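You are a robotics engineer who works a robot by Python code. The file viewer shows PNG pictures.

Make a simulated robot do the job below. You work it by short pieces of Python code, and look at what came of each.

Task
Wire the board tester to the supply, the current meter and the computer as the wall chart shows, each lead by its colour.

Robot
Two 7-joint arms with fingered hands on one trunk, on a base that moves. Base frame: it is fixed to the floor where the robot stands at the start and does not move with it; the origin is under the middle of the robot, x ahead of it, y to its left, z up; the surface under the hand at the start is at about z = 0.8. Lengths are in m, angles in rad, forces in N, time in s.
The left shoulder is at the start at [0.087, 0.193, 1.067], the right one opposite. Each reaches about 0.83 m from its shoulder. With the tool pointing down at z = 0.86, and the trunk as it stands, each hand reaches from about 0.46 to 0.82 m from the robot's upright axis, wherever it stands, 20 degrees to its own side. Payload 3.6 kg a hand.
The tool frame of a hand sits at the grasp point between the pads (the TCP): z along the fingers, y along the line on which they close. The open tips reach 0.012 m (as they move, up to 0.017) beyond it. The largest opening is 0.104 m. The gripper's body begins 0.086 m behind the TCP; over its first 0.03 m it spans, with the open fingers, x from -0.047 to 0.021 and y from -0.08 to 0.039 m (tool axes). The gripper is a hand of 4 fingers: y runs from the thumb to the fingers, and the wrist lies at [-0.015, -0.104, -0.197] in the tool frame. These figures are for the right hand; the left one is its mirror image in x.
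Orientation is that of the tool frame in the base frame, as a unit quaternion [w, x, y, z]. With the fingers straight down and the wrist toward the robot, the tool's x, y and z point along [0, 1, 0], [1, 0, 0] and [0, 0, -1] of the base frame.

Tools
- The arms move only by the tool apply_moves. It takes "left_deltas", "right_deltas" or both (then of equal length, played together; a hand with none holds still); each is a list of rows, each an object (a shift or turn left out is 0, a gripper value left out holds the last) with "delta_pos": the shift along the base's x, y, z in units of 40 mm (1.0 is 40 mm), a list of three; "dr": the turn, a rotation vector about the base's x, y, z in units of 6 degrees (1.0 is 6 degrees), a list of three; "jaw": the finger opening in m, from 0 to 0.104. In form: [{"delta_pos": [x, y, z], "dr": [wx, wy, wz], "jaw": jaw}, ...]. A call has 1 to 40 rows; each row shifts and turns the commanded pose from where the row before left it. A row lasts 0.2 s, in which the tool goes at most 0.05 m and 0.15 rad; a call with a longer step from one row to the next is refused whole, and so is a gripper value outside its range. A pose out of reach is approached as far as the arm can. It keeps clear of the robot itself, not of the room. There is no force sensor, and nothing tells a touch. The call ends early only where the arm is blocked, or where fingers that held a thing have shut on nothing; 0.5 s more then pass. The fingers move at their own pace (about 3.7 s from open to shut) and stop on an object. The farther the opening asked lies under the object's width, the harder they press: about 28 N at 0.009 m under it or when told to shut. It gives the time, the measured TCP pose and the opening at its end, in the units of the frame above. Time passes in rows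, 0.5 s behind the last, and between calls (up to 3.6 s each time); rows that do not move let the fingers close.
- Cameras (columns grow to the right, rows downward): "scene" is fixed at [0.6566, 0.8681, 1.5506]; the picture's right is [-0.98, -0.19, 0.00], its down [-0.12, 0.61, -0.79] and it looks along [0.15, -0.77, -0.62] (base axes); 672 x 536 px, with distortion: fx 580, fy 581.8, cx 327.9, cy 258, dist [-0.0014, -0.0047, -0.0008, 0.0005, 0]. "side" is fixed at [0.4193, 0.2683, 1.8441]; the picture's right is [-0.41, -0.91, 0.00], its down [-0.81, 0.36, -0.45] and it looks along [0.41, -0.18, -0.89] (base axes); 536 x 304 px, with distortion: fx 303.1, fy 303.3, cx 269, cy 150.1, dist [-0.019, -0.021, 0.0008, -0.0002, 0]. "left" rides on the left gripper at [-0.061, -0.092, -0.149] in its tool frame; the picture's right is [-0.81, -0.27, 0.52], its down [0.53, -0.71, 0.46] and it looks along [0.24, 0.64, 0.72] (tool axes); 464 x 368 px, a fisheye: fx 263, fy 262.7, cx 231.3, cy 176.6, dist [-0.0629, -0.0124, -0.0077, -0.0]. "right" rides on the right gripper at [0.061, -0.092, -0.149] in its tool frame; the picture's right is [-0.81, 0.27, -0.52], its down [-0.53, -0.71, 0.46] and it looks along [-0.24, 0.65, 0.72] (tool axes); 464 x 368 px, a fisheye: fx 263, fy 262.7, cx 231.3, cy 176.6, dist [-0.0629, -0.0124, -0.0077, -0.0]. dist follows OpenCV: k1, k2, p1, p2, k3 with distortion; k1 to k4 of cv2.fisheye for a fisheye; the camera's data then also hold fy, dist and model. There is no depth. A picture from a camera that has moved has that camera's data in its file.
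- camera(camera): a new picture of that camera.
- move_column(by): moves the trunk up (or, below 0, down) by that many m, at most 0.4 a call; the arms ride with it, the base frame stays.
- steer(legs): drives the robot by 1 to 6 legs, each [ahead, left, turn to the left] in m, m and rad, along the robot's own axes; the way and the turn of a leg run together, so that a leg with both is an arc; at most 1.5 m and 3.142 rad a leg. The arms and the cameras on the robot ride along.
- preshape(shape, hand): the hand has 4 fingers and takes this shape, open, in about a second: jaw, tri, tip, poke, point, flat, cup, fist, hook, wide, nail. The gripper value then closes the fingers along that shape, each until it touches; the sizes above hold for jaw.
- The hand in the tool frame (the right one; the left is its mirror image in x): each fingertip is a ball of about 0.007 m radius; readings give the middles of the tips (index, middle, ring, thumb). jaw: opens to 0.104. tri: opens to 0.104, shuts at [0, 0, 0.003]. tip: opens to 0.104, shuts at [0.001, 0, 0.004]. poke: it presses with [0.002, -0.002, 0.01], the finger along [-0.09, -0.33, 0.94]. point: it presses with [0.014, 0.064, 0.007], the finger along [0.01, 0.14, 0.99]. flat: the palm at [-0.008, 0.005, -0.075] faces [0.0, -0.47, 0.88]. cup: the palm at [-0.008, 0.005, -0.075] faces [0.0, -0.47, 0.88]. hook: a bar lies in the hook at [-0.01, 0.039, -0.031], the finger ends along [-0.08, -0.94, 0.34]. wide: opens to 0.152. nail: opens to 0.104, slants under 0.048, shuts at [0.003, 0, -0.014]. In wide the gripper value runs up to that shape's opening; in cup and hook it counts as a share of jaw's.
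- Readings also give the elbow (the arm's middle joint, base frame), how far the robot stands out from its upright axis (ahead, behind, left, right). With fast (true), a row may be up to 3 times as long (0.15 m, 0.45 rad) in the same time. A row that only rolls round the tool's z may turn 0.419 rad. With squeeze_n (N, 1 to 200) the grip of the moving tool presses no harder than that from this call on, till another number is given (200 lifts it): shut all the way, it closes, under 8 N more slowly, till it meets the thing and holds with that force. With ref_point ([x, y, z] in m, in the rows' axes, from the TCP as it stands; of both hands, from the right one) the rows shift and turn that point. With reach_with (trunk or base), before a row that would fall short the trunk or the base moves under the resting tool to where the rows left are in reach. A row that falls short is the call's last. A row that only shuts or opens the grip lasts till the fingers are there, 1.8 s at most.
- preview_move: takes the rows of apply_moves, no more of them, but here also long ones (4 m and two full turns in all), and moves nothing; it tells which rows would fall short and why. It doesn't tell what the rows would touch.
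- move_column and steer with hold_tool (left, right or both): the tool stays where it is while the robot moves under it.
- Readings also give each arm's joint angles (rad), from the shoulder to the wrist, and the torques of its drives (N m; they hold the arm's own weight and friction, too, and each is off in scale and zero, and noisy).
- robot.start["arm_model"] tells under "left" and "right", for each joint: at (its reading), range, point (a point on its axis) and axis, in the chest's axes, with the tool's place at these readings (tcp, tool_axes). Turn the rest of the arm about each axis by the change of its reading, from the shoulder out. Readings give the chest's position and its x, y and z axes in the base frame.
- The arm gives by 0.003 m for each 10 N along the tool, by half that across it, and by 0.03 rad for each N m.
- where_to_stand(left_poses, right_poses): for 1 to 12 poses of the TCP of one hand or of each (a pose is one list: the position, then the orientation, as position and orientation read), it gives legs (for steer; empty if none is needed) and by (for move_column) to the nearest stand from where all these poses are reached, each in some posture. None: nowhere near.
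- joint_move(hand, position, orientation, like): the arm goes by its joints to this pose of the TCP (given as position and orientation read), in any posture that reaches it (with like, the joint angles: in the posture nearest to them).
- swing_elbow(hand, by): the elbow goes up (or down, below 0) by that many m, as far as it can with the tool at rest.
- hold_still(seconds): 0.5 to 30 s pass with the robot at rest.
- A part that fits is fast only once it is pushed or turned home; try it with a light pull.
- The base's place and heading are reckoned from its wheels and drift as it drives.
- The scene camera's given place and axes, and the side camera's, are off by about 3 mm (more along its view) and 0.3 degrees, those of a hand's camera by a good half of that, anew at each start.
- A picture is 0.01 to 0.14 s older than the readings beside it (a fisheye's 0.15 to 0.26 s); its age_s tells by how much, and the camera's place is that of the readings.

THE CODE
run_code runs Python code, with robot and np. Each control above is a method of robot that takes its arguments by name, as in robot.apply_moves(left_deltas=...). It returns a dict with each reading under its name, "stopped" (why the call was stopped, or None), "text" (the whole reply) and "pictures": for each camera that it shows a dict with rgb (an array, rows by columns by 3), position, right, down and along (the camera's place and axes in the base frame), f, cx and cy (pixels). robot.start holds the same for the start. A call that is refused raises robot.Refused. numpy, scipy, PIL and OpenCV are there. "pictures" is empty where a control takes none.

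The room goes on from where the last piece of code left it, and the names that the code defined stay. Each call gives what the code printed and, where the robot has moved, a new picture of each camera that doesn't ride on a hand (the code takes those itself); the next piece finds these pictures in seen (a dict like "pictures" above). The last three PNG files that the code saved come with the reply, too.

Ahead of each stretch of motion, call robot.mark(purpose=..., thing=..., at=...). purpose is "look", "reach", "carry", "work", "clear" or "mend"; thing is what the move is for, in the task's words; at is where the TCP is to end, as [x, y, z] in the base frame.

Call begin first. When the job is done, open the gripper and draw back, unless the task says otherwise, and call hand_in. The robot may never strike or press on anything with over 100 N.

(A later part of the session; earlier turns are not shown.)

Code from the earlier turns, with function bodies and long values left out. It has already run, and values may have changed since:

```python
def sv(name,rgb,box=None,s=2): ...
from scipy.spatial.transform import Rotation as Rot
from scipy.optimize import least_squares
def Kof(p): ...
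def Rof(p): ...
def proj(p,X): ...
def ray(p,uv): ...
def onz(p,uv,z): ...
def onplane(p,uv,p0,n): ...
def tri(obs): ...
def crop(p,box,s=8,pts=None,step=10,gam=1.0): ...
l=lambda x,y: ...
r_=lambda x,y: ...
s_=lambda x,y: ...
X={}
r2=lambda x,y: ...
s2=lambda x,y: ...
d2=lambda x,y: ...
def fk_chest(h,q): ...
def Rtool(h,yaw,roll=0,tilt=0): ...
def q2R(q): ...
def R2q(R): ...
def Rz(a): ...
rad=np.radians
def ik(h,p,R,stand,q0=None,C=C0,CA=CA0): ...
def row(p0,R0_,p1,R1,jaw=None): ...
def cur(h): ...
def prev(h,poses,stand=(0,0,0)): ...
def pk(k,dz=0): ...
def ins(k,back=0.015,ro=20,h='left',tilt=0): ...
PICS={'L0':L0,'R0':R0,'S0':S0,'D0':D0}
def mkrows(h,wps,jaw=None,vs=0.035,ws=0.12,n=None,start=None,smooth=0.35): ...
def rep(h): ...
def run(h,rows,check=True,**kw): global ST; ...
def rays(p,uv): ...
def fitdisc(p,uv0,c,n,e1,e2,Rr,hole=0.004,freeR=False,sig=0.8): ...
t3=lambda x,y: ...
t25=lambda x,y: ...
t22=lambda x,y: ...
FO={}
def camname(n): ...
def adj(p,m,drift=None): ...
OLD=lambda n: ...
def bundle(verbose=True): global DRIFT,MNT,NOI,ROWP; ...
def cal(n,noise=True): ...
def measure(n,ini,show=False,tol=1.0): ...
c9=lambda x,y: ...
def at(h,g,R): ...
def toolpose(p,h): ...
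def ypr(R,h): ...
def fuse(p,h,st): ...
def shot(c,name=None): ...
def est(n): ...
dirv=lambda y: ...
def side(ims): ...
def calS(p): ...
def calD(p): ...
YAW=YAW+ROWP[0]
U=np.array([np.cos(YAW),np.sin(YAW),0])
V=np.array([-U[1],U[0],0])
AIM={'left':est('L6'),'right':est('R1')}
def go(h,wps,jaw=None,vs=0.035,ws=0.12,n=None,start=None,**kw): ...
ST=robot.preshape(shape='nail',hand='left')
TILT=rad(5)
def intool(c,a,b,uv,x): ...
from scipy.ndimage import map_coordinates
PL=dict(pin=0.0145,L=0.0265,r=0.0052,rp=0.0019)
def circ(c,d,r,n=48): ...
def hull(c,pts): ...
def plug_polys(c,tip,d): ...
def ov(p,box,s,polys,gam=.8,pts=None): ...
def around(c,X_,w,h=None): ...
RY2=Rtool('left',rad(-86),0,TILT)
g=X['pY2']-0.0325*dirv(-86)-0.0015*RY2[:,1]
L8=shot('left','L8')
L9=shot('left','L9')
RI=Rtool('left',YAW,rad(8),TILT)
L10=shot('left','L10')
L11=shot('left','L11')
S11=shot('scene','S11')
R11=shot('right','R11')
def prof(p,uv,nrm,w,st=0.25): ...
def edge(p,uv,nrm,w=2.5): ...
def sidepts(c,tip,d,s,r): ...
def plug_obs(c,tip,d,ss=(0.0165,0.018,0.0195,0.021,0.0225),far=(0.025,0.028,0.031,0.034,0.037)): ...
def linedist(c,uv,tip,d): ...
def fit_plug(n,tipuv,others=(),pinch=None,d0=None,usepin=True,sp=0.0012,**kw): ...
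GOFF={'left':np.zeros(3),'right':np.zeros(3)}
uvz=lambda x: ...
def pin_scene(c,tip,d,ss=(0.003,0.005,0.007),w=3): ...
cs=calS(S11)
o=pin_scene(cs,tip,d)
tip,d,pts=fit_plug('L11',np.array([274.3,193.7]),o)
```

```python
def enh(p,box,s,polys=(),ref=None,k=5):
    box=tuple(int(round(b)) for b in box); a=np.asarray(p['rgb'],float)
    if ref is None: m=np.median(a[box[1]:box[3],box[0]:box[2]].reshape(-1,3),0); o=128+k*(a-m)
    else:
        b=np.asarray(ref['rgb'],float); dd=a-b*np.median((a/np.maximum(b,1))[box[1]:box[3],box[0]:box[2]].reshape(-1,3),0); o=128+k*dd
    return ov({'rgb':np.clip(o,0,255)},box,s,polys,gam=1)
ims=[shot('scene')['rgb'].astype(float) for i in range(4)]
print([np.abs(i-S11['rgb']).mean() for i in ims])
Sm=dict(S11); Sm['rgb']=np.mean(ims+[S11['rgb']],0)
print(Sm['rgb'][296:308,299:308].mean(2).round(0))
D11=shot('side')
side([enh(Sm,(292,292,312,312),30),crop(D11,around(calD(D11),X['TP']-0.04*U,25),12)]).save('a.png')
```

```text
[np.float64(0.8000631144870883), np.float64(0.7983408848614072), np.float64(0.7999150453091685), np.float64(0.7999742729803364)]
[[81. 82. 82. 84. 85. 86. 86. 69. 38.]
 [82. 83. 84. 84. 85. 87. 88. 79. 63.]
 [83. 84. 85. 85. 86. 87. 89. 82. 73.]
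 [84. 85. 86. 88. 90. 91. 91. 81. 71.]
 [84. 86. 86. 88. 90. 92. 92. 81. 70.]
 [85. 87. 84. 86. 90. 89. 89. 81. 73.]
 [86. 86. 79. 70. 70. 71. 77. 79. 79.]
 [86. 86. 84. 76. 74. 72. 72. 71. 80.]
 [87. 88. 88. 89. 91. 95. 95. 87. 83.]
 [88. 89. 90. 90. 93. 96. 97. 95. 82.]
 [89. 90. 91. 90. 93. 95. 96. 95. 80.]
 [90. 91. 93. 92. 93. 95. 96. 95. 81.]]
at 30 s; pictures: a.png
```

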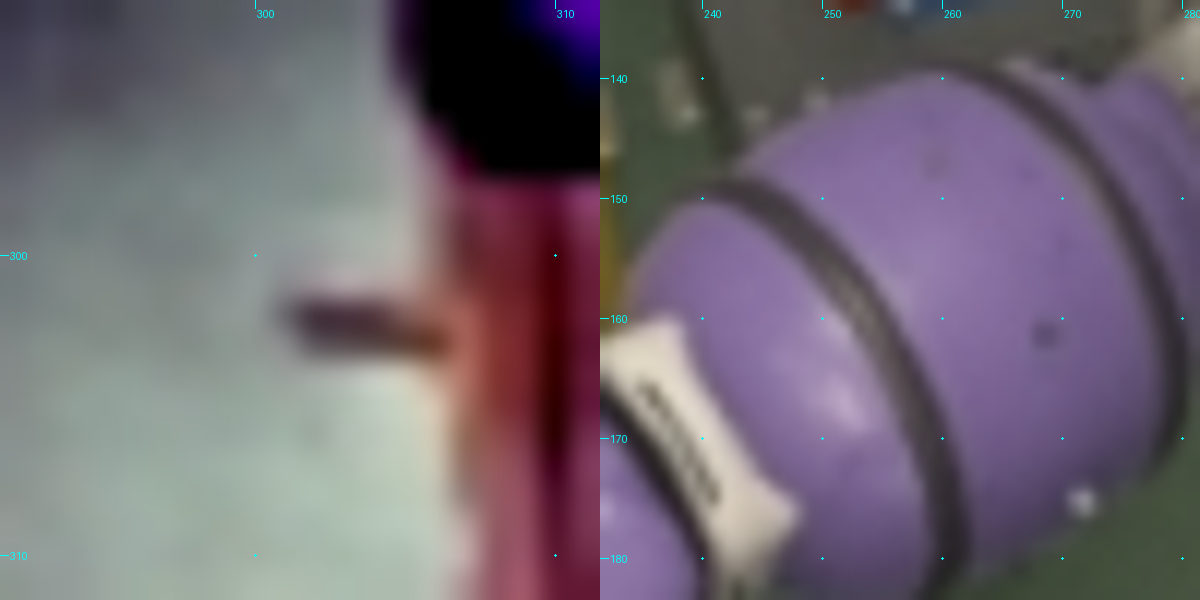

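```python
o=[(cs,np.array([302,302.1]),'axis'),(cs,np.array([304,302.42]),'axis'),(cs,np.array([301.0,301.95]),'tip')]
tip,d,pts=fit_plug('L11',np.array([274.3,193.7]),o); print(uvz(tip-X['TP']))
print(proj(cs,X['TP']),FO['S0']['TP'])
# where the plug lay in the hand at the grasp, from the table height
for n,uv in (('L9',(273.7,196.0)),):
    c=cal(n,False); a,b=est(n); t=onz(c,np.array(uv),X['pY2'][2]); print(n,b.T@(t-a),a,X['pY2'])
```

```text
plug yaw-YAW 3.28 pitch -3.96 r 5.48 tip in tool [-0.036   0.0008 -0.0092] axis-pinch in tool [ 0.     -0.0005  0.0005] len 0.0330
  res [ 0.3 -0.5  0.4 -0.6  0.3  0.6 -0.3  0.   0.   0.   0.4 -0.  -0.3 -0.3 -0.7 -0.5  0.1  0.2 -0.1  0.6 -0.4 -1.6 -0.   0.4 -0.5 -0.1  0.1 -0.3  0.5
  0.2]
[-0.0476 -0.0003 -0.0026]
[[276.3536 296.0732]] [276.3741 295.9966]
L9 [-0.0354 -0.0026 -0.0116] [0.8139 0.2874 0.791 ] [0.8174 0.2542 0.8057]
at 30 s; pictures: none, as the robot has not moved
```

```python
def corr(h,n,tip,d,target,frac=0.85):
    a,b=est(n); w=np.cross(d,U); dR=Rot.from_rotvec(w*frac).as_matrix()
    anew=target+dR@(a-tip); return (AIM[h][0]+anew-a,dR@AIM[h][1])
def shotm(c,name=None,k=3):
    p=shot(c,name); p['rgb']=np.mean([p['rgb']]+[robot.camera(camera=c)['pictures'][c]['rgb'] for i in range(k-1)],0); return p
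go('left',[corr('left','L11',tip,d,X['TP']-0.008*U)],vs=0.012)
L12=shot('left','L12'); S12=shotm('scene','S12')
sv('a.png',L12['rgb'],None,3)
side([crop(L12,(210,175,300,240),9,gam=.7),crop(S12,around(cs,X['TP']-0.008*U,14),22,gam=.7)]).save('b.png')
```

```text
left t 31.4 p [0.8661 0.1138 0.8303] yaw -7.17 pitch 7.98 roll 7.91 w 0.0062 stopped None
  tips [[-0.0033, 0.0089, -0.0137], [0.0076, -0.0034, -0.0584], [0.025, -0.0036, -0.0666], [-0.0026, -0.0098, -0.016]]
  q [2.283, 0.356, -1.833, 1.552, 1.353, -1.761, 2.738] tau [16.94, 0.68, 6.52, -0.56, -0.51, -0.44, -0.06] elbow [0.6982, 0.3041, 1.0932] chest [0.3577, 0.0543, 1.0782]
  aim [0.8673 0.1155 0.83  ] [-7.38  8.31  7.99]
at 32 s; pictures: scene, side, a.png, b.png
```

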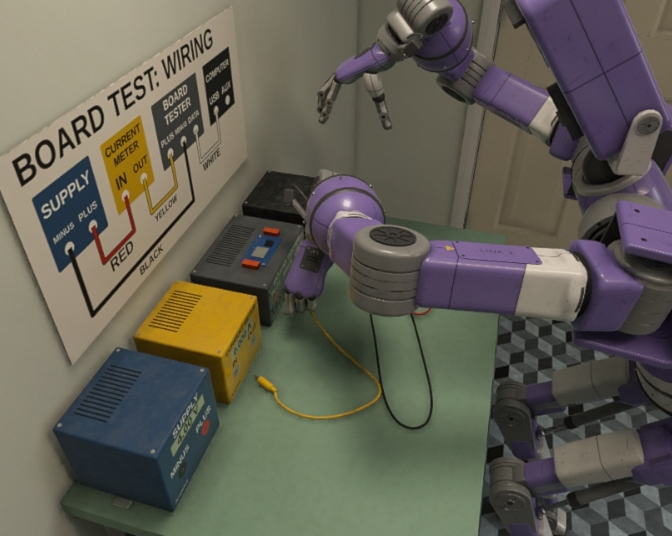

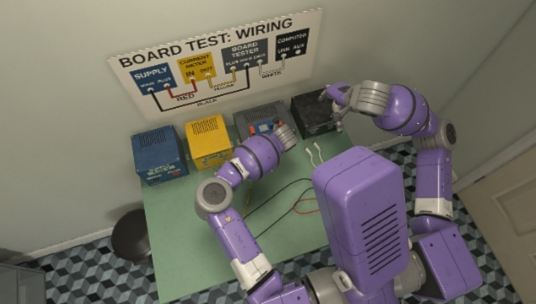

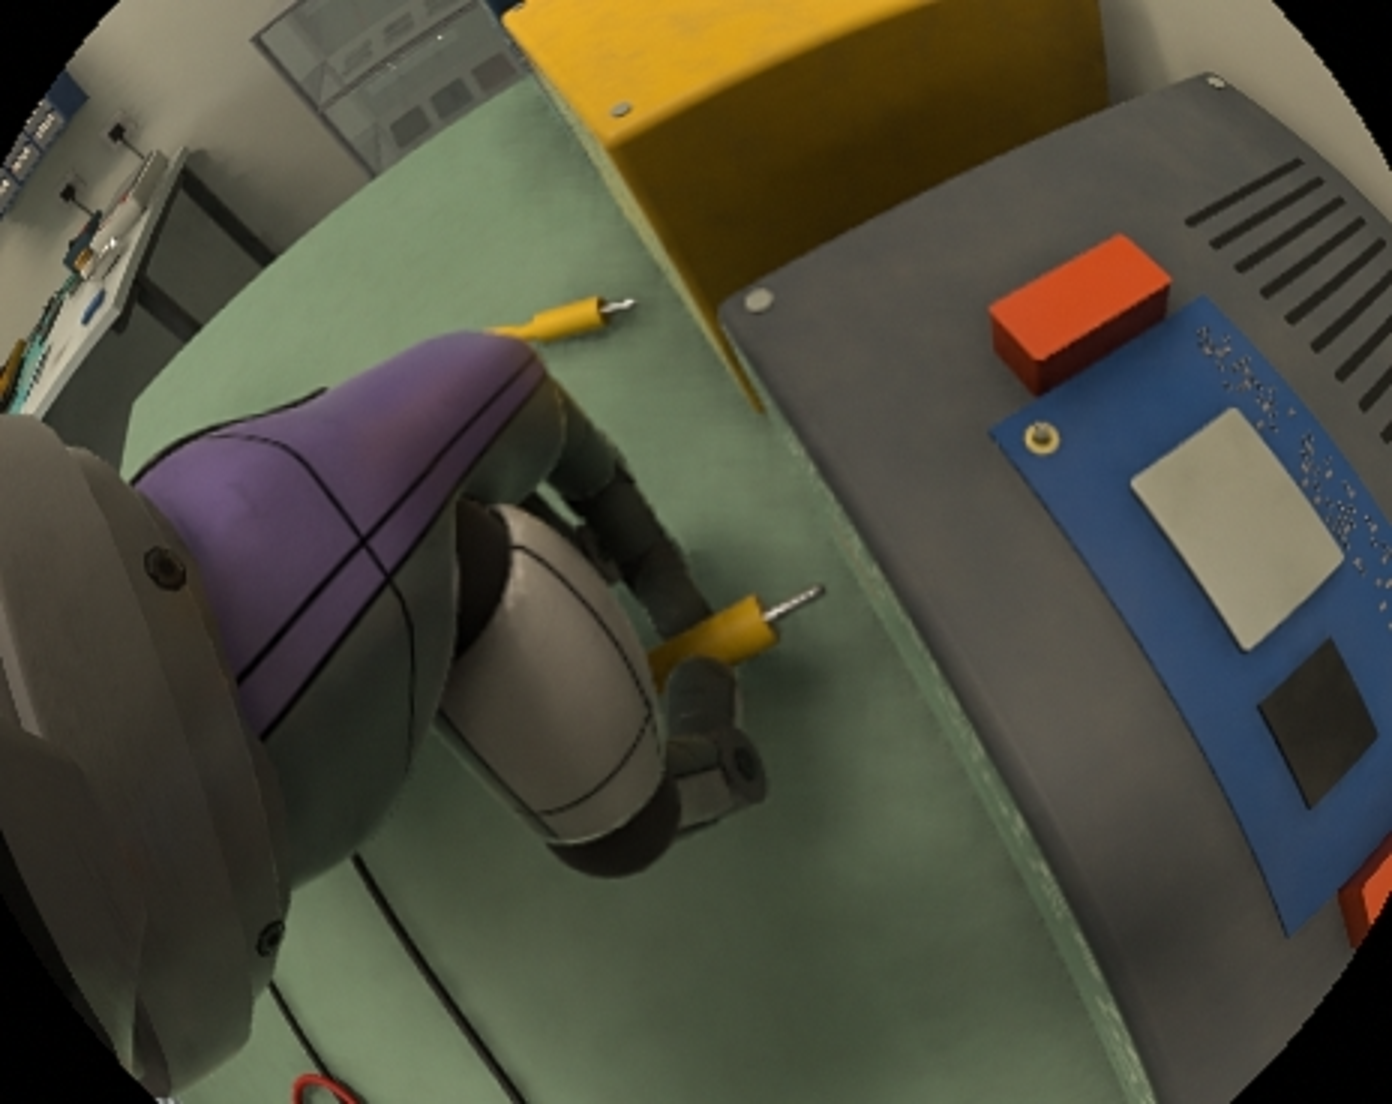

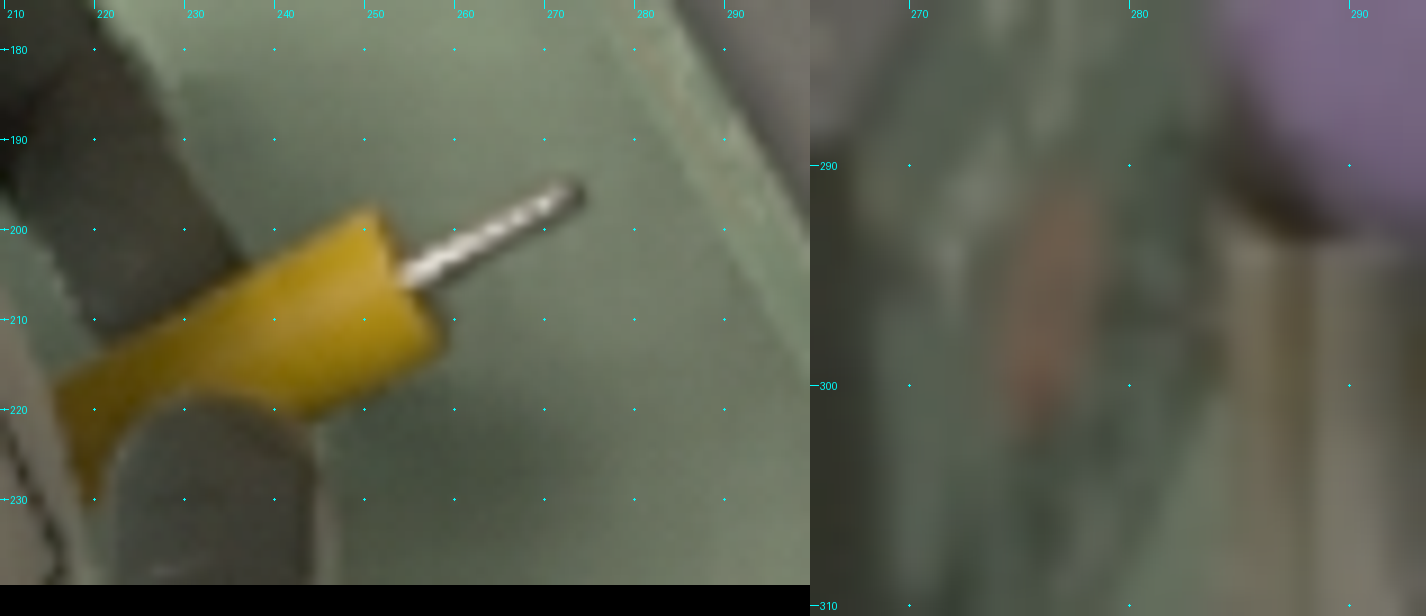

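```python
measure('L12',{'t_scr1':t3(760,300),'m_scr':t3(621,109),'b1':t3(1042,439),'t_scr3':t3(1215,81)},True,tol=1.5)
bundle(False); print(NOI['L12']*1e3,est('L12')[0])
c=cal('L12'); print({k:(proj(c,X[k])[0]-u).round(2) for k,u in FO['L12'].items()})
def fit_plug(n,tipuv,others=(),pinch=None,d0=None,usepin=True,sp=0.0012,tz=None,**kw):
    c=cal(n); h=camname(n); a,b=est(n); ft=np.array(PICS[n]['st'][h+'_fingertips']); tipuv=np.array(tipuv,float)
    gp=a+b@((ft[0]+ft[3])/2+GOFF[h] if pinch is None else pinch)
    d=U.copy() if d0 is None else d0; v=ray(c,tipuv); tip=c['position']+v*((gp+0.032*d-c['position'])@v); d=(tip-gp)/np.linalg.norm(tip-gp)
    for it in range(3):
        E,Pm=plug_obs(c,tip,d,**kw)
        def un(x): return x[:3]*1e-3,np.array([np.cos(x[3])*np.cos(x[4]),np.sin(x[3])*np.cos(x[4]),np.sin(x[4])])
        def f(x):
            t,d=un(x); r=[(abs(linedist(c,uv,t,d))-x[5]*1e-3)/(0.0002 if s<.024 else .0004) for s,uv in E]
            if usepin: r+=[linedist(c,uv,t,d)/0.0003 for s,uv in Pm]
            r+=list((proj(c,t)[0]-tipuv)/0.5)+list(np.cross(gp-t,d)/sp)+[(x[5]-5.5)/.2]
            for cc,uv,kind in others: r+=list((proj(cc,t)[0]-uv)/0.6) if kind=='tip' else [linedist(cc,np.array(uv,float),t,d)/0.0005]
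            if tz is not None: r.append(((b.T@(t-a))[2]-tz[0])/tz[1])
            return np.array(r)
        so=least_squares(f,np.r_[tip*1e3,np.arctan2(d[1],d[0]),np.arcsin(d[2]),5.5],loss='soft_l1'); tip,d=un(so.x)
    print('plug yaw-YAW %.2f pitch %.2f r %.2f'%(np.degrees(so.x[3]-YAW),np.degrees(so.x[4]),so.x[5]),'tip in tool',b.T@(tip-a),'axis-pinch in tool',b.T@(tip+d*((gp-tip)@d)-gp),'len %.4f'%((tip-gp)@d)); print('  res',so.fun.round(1))
    return tip,d,[uv for s,uv in E+Pm]
tip,d,pts=fit_plug('L12',(274.5,195.9),tz=(-0.0093,0.0007)); print(uvz(tip-X['TP']))
cs=calS(S12)
side([ov(c,(210,175,300,240),9,plug_polys(c,tip,d)+[proj(c,circ(X['TP'],U,0.0106)),proj(c,circ(X['TP'],U,0.002))],pts=pts),enh(cs,around(cs,tip,10),30,plug_polys(cs,tip,d),ref=Sm,k=6)]).save('a.png')
```

```text
L12 t_scr1 [-0.4  -0.09] 0.023
L12 m_scr [-0.06  0.4 ] 0.049
L12 b1 [ 0.02 -0.09] 0.088
L12 t_scr3 [0.68 0.12] 0.093
[-0.11   -0.1611  0.4064 -0.1644 -0.4571  0.2221] [0.8664 0.1146 0.8297]
{'t_scr1': array([0.01, 0.  ]), 'm_scr': array([ 0.  , -0.06]), 'b1': array([-0.02, -0.07]), 't_scr3': array([-0.14,  0.25])}
plug yaw-YAW -2.23 pitch -0.60 r 5.30 tip in tool [-0.0356 -0.0007 -0.0093] axis-pinch in tool [ 0.0001 -0.0007  0.0006] len 0.0331
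  res [ 0.5 -0.4  0.4  0.   0.   0.1  0.2 -0.1 -0.2 -0.3  0.  -0.4 -0.3 -0.4 -1.1 -0.1 -0.1 -0.   0.2  0.4 -0.5 -1.5  0.1  0.4 -0.6 -1.  -0. ]
[-0.0084 -0.0016 -0.0001]
at 32 s; pictures: a.png
```

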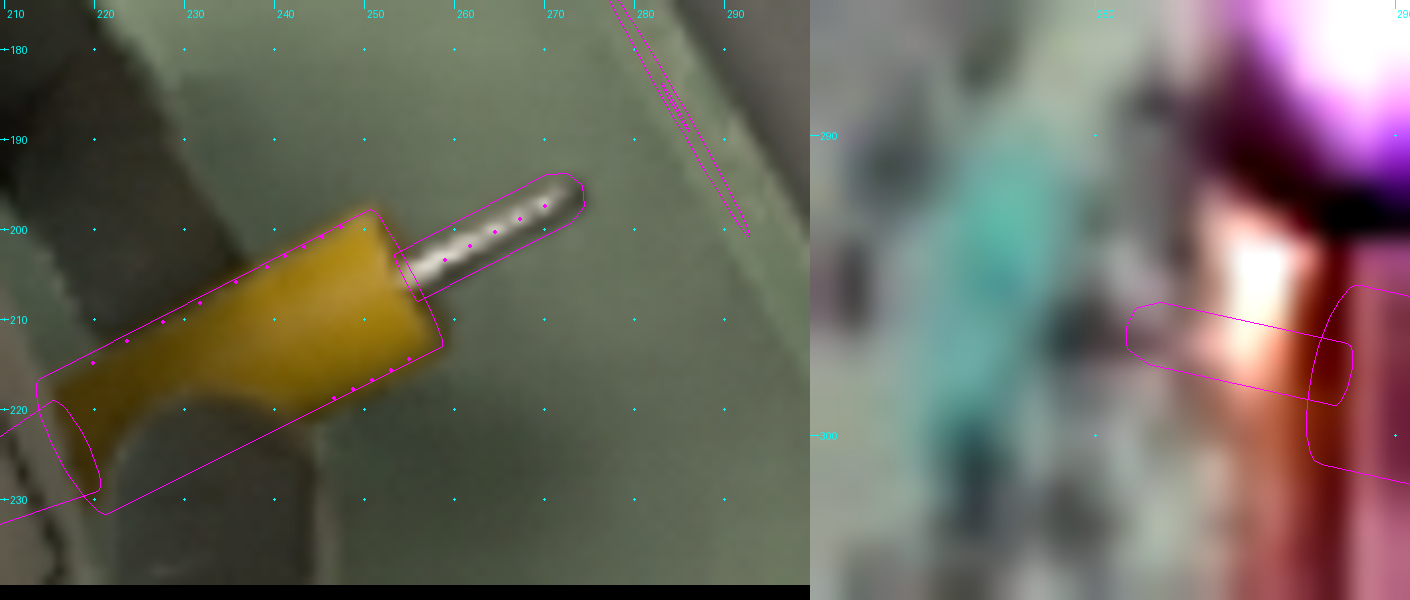

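```python
w1=corr('left','L12',tip,d,X['TP']-0.004*U)
robot.mark(purpose='work',thing='yellow plug into board tester PLUS',at=(w1[0]+0.018*U).tolist())
go('left',[w1,(w1[0]+0.008*U,w1[1])],vs=0.003)
L13=shot('left','L13')
def auto(n,keys,tol=2.5):
    c=cal(n,False); ini={k:proj(c,X[k])[0] for k in keys}
    measure(n,ini,False,tol=9); sh=np.median([FO[n][k]-ini[k] for k in keys],0)
    ini={k:v+sh for k,v in ini.items()}; measure(n,ini,False,tol=9)
    for k in keys:
        if np.linalg.norm(FO[n][k]-ini[k])>tol: print('drop',k,FO[n][k]-ini[k]); del FO[n][k]
    ks=list(FO[n])
    def f(x):
        e=(proj(adj(PICS[n],MNT[camname(n)]+x*1e-3),[X[k] for k in ks])-np.array([FO[n][k] for k in ks]))/0.2
        return np.r_[e.ravel(),x/np.array([.5]*3+[1.2]*3)]
    so=least_squares(f,np.zeros(6),loss='soft_l1',f_scale=2); NOI[n]=so.x*1e-3
    print(n,'noise',so.x.round(2),'res px',(so.fun[:-6]*.2).round(2),'pose',est(n)[0])
auto('L13',['t_scr1','m_scr','b1','t_scr3'])
side([crop(L12,(210,175,300,240),8,gam=.7),crop(L13,(210,175,300,240),8,gam=.7)]).save('a.png')
print(uvz(est('L13')[0]-est('L12')[0]))
```

```text
left t 33.0 p [0.8793 0.1137 0.8303] yaw -5.49 pitch 8.79 roll 8.10 w 0.0061 stopped None
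  tips [[-0.0033, 0.0089, -0.0137], [0.0076, -0.0034, -0.0584], [0.025, -0.0036, -0.0666], [-0.0026, -0.0098, -0.016]]
  q [2.276, 0.337, -1.827, 1.489, 1.346, -1.756, 2.728] tau [17.97, 0.85, 6.59, -1.31, -0.97, -0.12, 0.04] elbow [0.6977, 0.2959, 1.0914] chest [0.3574, 0.0544, 1.0782]
  aim [0.8799 0.1149 0.8297] [-5.48  8.82  7.98]
L13 noise [-0.3   0.99 -0.19 -0.26 -1.45  1.37] res px [-0.01  0.05 -0.13 -0.29  0.04  0.01 -0.04  0.36] pose [0.8784 0.1139 0.83  ]
[0.012  0.0005 0.0003]
at 33 s; pictures: scene, side, a.png
```

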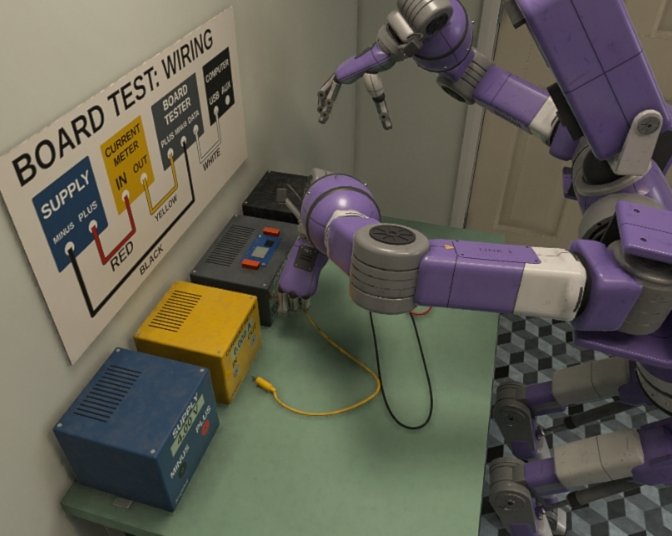

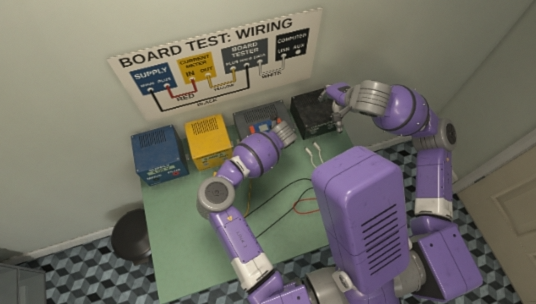

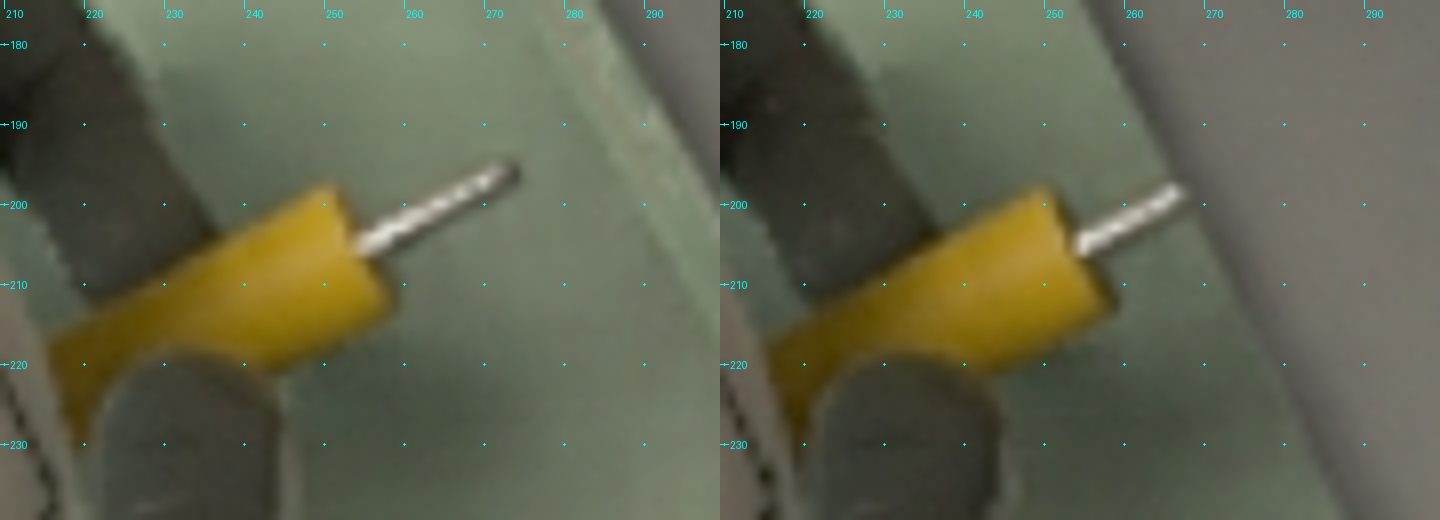

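```python
def push(h,du,vs=0.003,**kw): go(h,[(AIM[h][0]+du*U,AIM[h][1])],vs=vs,**kw)
push('left',0.0125)
L14=shot('left','L14'); S14=shotm('scene','S14')
auto('L14',['t_scr1','m_scr','b1','t_scr3'])
side([crop(L13,(200,175,290,250),8,gam=.7),crop(L14,(200,175,290,250),8,gam=.7)]).save('a.png')
print(uvz(est('L14')[0]-est('L12')[0]))
sv('b.png',L14['rgb'],None,2.5)
```

```text
left t 34.4 p [0.8872 0.1134 0.8303] yaw -5.38 pitch 8.56 roll 8.24 w 0.0068 stopped None
  tips [[-0.0038, 0.0099, -0.0146], [0.0076, -0.0034, -0.0584], [0.025, -0.0036, -0.0666], [-0.0011, -0.0111, -0.0162]]
  q [2.271, 0.321, -1.826, 1.436, 1.34, -1.749, 2.693] tau [19.56, 0.79, 6.78, -3.52, -2.63, 0.78, 0.19] elbow [0.6981, 0.2912, 1.0876] chest [0.3565, 0.0544, 1.0801]
  aim [0.8923 0.1137 0.8297] [-5.48  8.82  7.98]
L14 noise [ 0.18  0.43 -0.68  0.2  -0.53  1.38] res px [ 0.07  0.02 -0.2  -0.23 -0.   -0.    0.06  0.24] pose [0.8872 0.1132 0.831 ]
[0.0208 0.0005 0.0013]
at 35 s; pictures: scene, side, a.png, b.png
```

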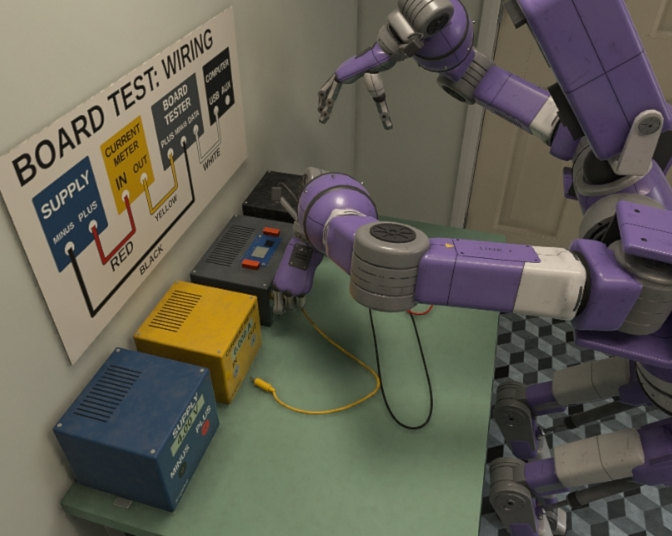

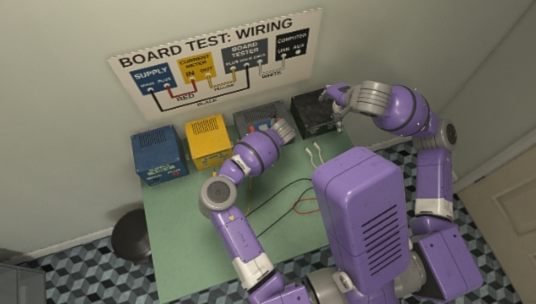

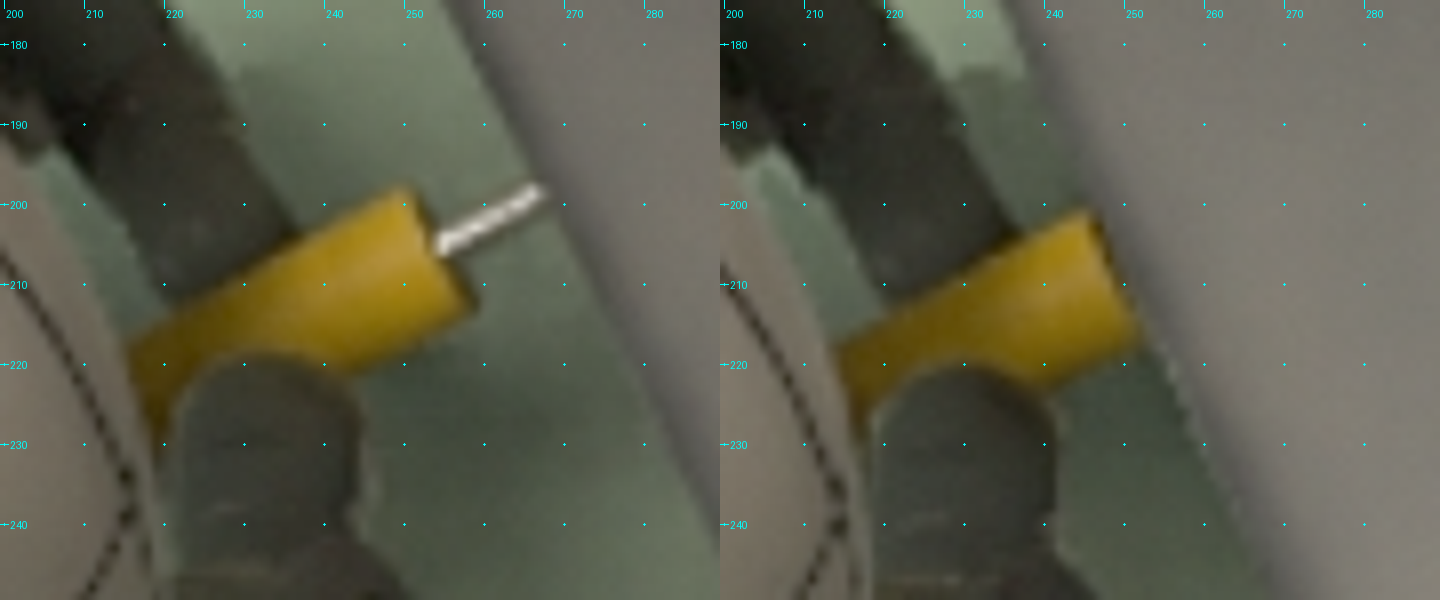

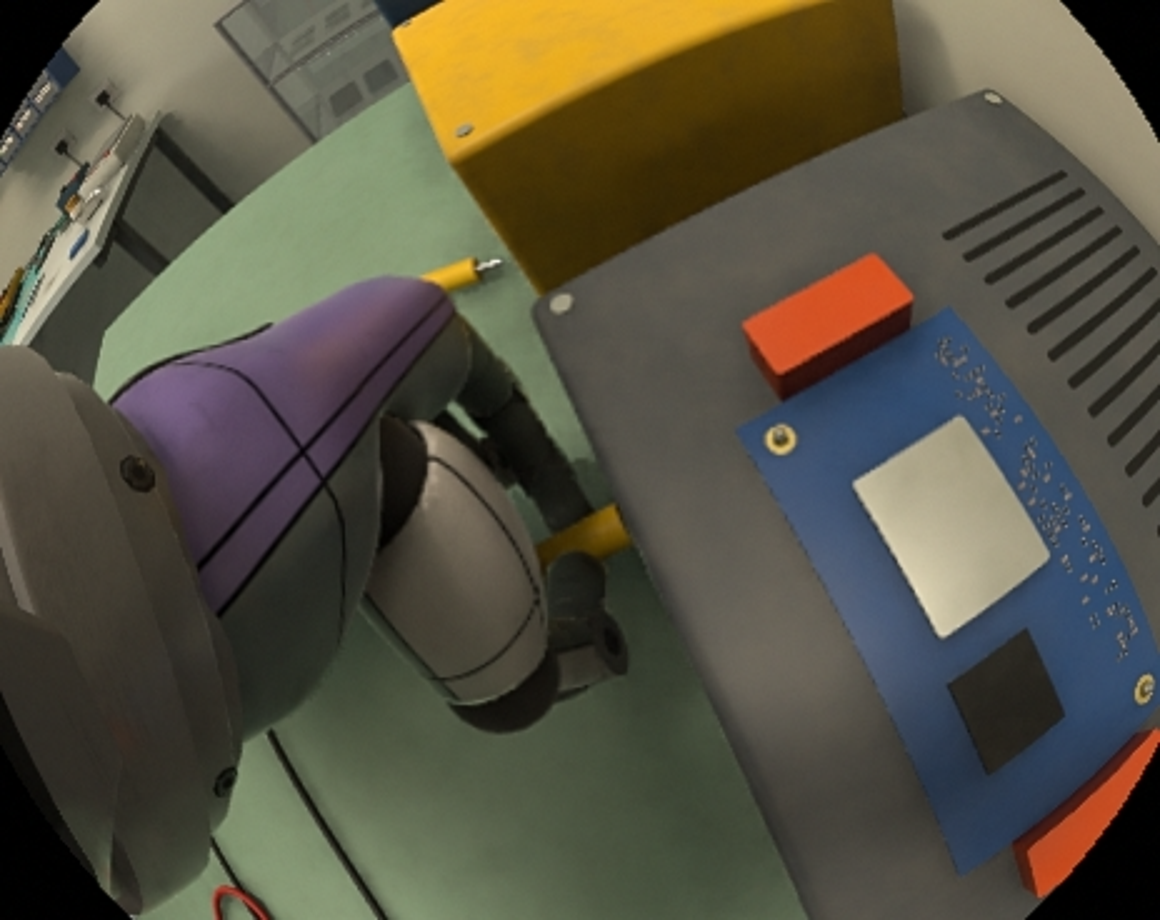

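```python
def jac(h,st):
    q=np.array(st[h+'_joint angles']); CA=np.array(st['chest axes']).T; p0,R0_,_=fk_chest(h,q); J=np.zeros((6,7))
    for i in range(7):
        dq=q.copy(); dq[i]+=1e-5; p,R,_=fk_chest(h,dq); J[:3,i]=CA@(p-p0)/1e-5; J[3:,i]=CA@Rot.from_matrix(R@np.linalg.inv(R0_)).as_rotvec()/1e-5
    return J
def force(h,st,ref):
    dt=np.array(st[h+'_joint torques'])-np.array(ref[h+'_joint torques']); w=1/np.array([.6,.5,.3,.3,.15,.15,.08])
    F=np.linalg.lstsq(jac(h,st)[:3].T*w[:,None],dt*w,rcond=None)[0]; return uvz(F).round(1)
print(force('left',L13['st'],L12['st']),force('left',L14['st'],L12['st']),'on Y1',force('left',L8['st'],L10['st']))
c=cal('L14'); c13=cal('L13')
side([ov(c13,(225,185,275,230),14,plug_polys(c13,X['TP']+0.0035*U,U)),ov(c,(220,185,270,230),14,plug_polys(c,X['TP']+0.009*U,U))]).save('a.png')
cs=calS(S14); ov(cs,around(cs,X['TP'],30),14,[]).save('b.png')
```

```text
[ 2.8 -0.  -0.1] [11.6  0.  -1.2] on Y1 [  2.1  -0.6 -16.9]
at 35 s; pictures: a.png, b.png
```

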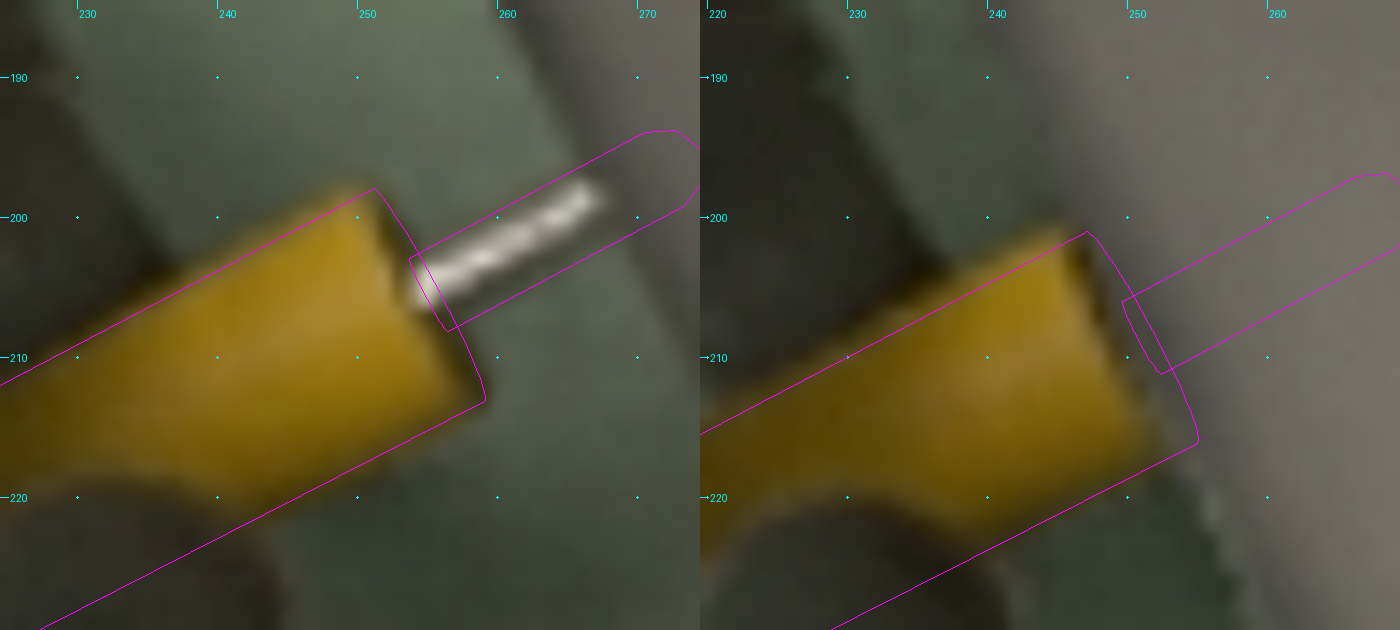

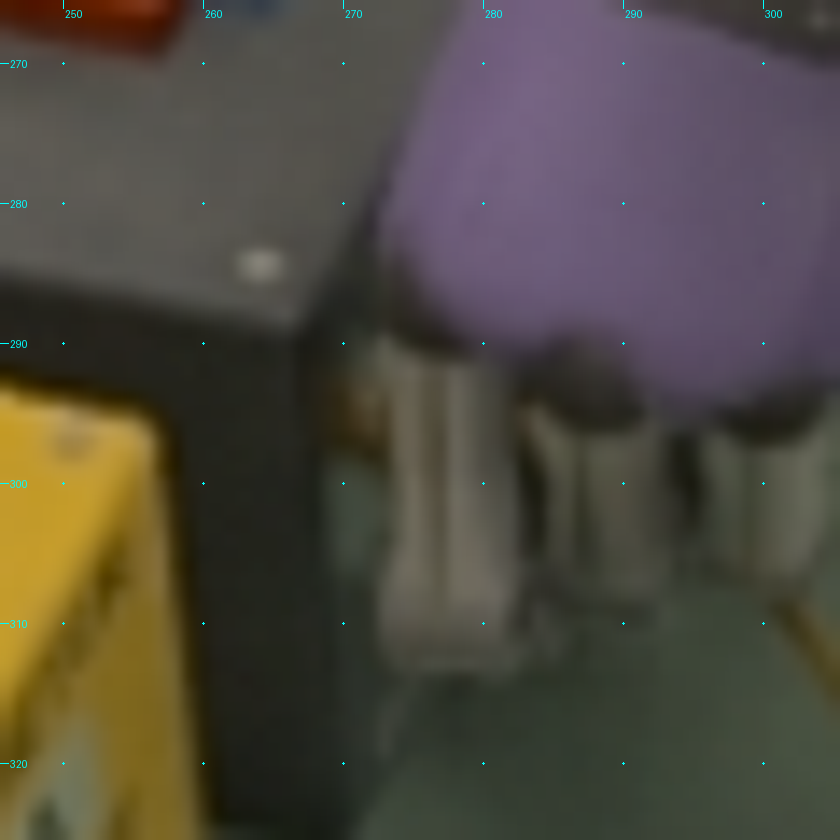

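```python
push('left',0.005,vs=0.002,squeeze_n=24)
L15=shot('left','L15')
auto('L15',['t_scr1','m_scr','b1','t_scr3'])
print(uvz(est('L15')[0]-est('L12')[0]),force('left',L15['st'],L12['st']))
c=cal('L15'); c13=cal('L14')
side([ov(c13,(205,180,275,245),10,plug_polys(c13,X['TP']+0.009*U,U)),ov(c,(205,180,275,245),10,plug_polys(c,X['TP']+0.009*U,U))]).save('a.png')
```

```text
left t 35.7 p [0.8935 0.1118 0.8311] yaw -5.24 pitch 8.90 roll 8.23 w 0.0068 stopped None
  tips [[-0.0038, 0.0099, -0.0146], [0.0076, -0.0034, -0.0584], [0.025, -0.0036, -0.0666], [0.0003, -0.0116, -0.0161]]
  q [2.267, 0.311, -1.824, 1.407, 1.335, -1.745, 2.676] tau [19.0, 0.64, 6.72, -3.55, -2.44, 0.93, 0.15] elbow [0.6982, 0.2877, 1.0912] chest [0.3567, 0.0544, 1.0801]
  aim [0.8973 0.1133 0.8297] [-5.48  8.82  7.98]
L15 noise [ 0.31  0.16 -0.08  0.06 -0.65  1.85] res px [ 0.05  0.06 -0.14 -0.26 -0.   -0.07  0.03  0.37] pose [0.8938 0.1123 0.831 ]
[0.0275 0.0003 0.0012] [11.5 -0.3 -2.1]
at 36 s; pictures: scene, side, a.png
```

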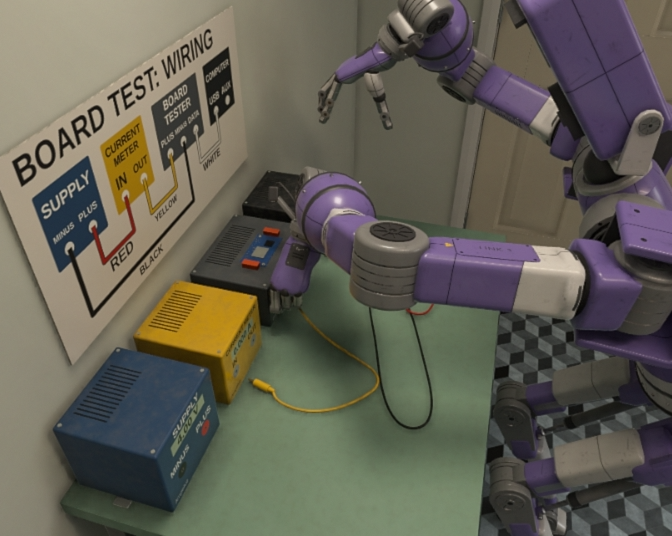

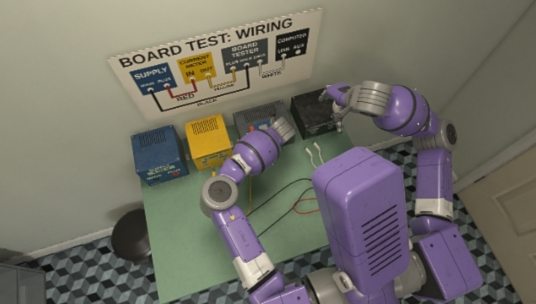

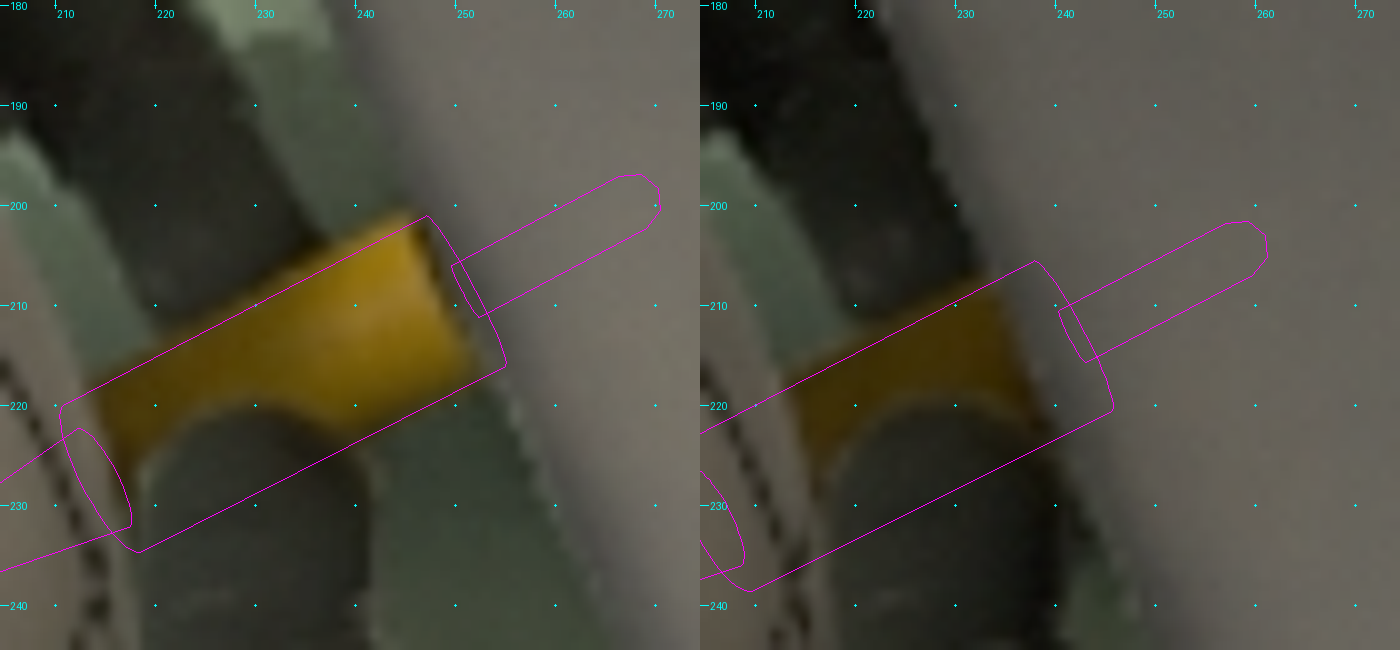

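```python
push('left',-0.0075,vs=0.003)
L16=shot('left','L16')
auto('L16',['t_scr1','m_scr','b1','t_scr3'])
print(uvz(est('L16')[0]-est('L12')[0]),force('left',L16['st'],L12['st']))
c=cal('L16')
S16=shotm('scene','S16'); D16=shotm('side','D16')
side([ov(c,(205,180,275,245),10,plug_polys(c,X['TP']+0.009*U,U),gam=.6),ov(D16,around(calD(D16),X['TP'],14),22,plug_polys(calD(D16),X['TP']+0.009*U,U),gam=.6)]).save('a.png')
side([crop(S14,(265,280,335,340),10,gam=.6),crop(S16,(265,280,335,340),10,gam=.6)]).save('b.png')
```

```text
left t 37.0 p [0.891  0.1127 0.8324] yaw -5.25 pitch 8.89 roll 8.12 w 0.0063 stopped None
  tips [[-0.0038, 0.0099, -0.0146], [0.0076, -0.0034, -0.0584], [0.025, -0.0036, -0.0666], [-0.0003, -0.011, -0.0166]]
  q [2.293, 0.312, -1.85, 1.426, 1.36, -1.733, 2.691] tau [15.8, 0.47, 5.64, -0.69, 0.07, -0.65, -0.2] elbow [0.7033, 0.2885, 1.098] chest [0.3581, 0.0543, 1.0782]
  aim [0.8898 0.1139 0.8297] [-5.48  8.82  7.98]
L16 noise [ 0.79  0.07 -0.04  0.16 -0.01  2.12] res px [ 0.07  0.07 -0.08 -0.22 -0.04 -0.07  0.07  0.27] pose [0.892  0.1126 0.8315]
[0.0257 0.0004 0.0018] [-1.8  0.7 -2. ]
at 37 s; pictures: scene, side, a.png, b.png
```

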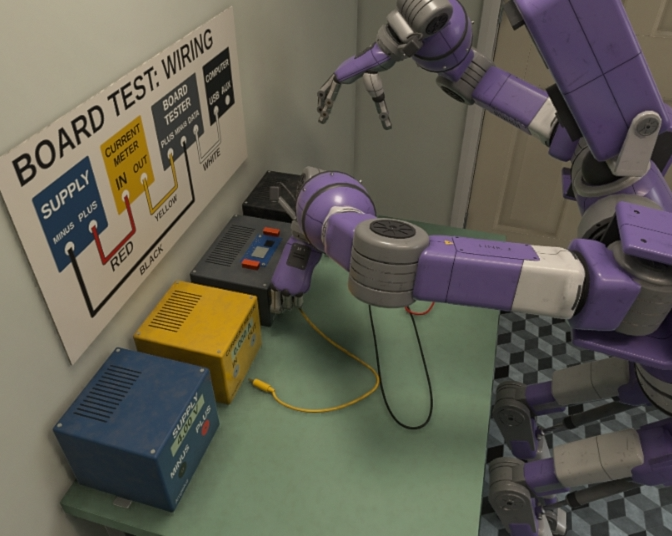

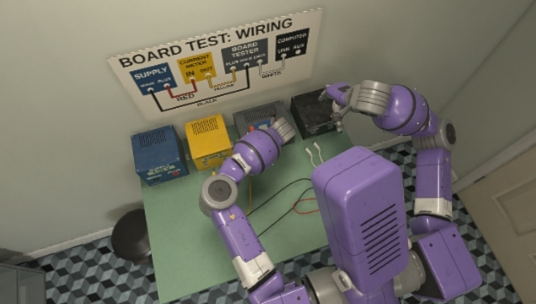

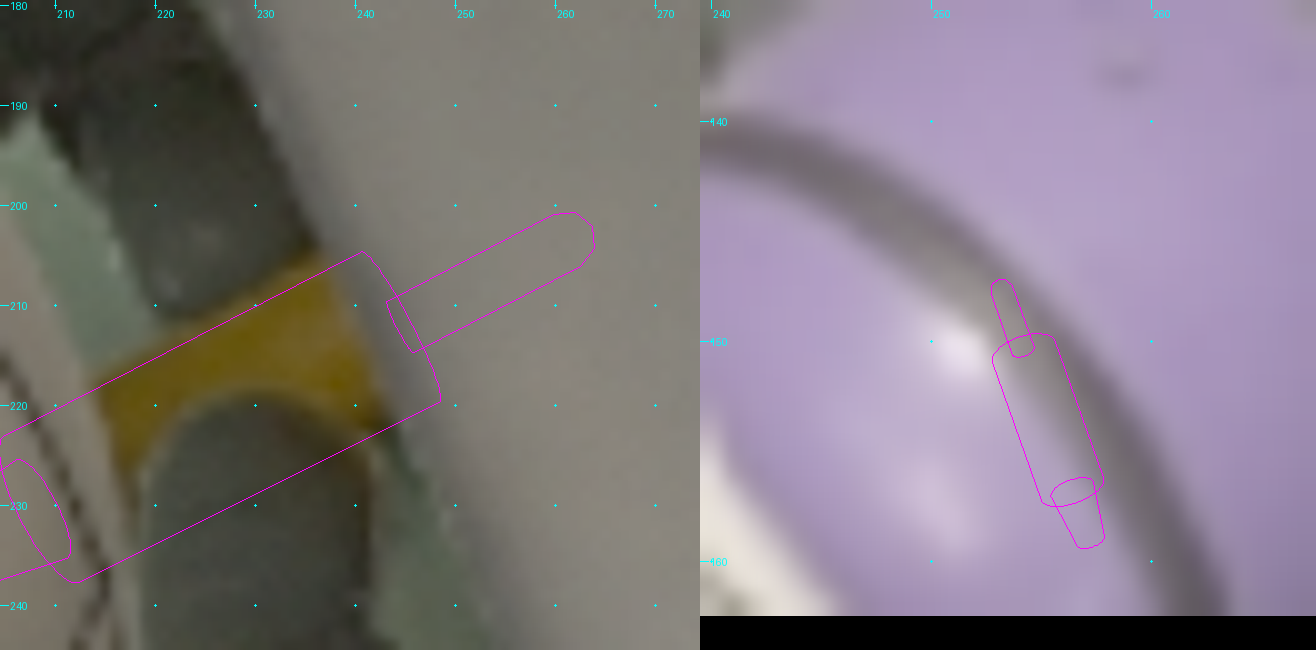

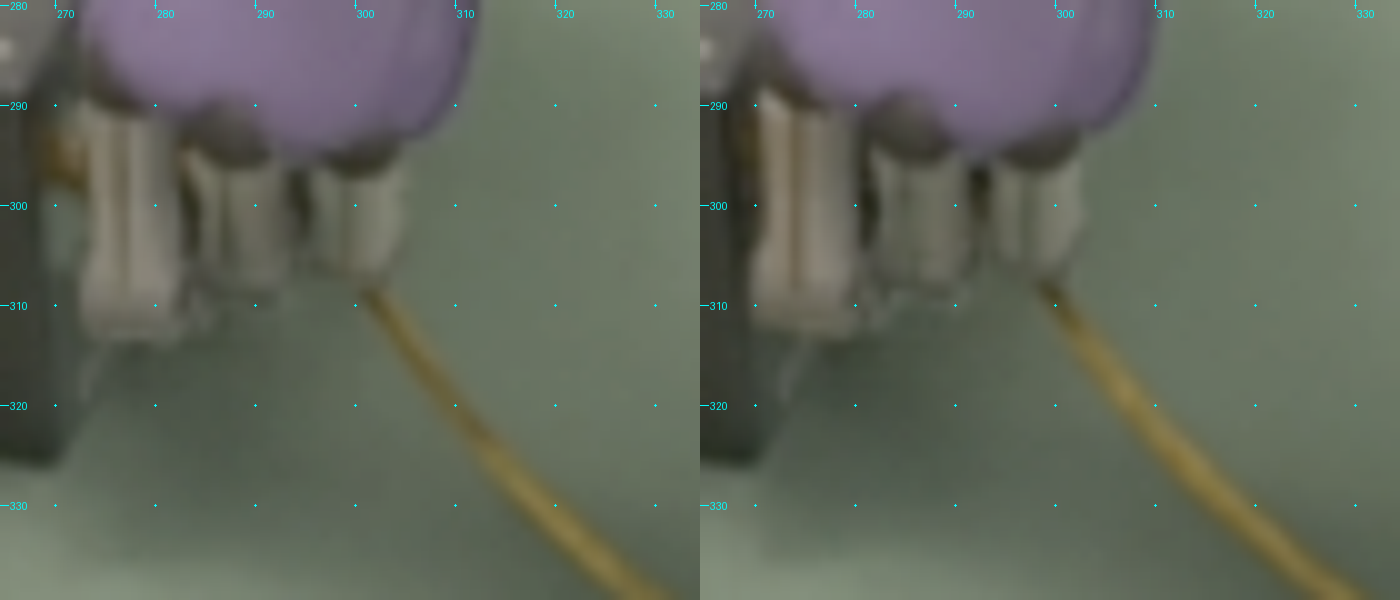

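```python
side([crop(S16,(240,365,290,405),14),crop(L16,(150,90,200,130),14)]).save('a.png')
```

```text
at 37 s; pictures: a.png
```

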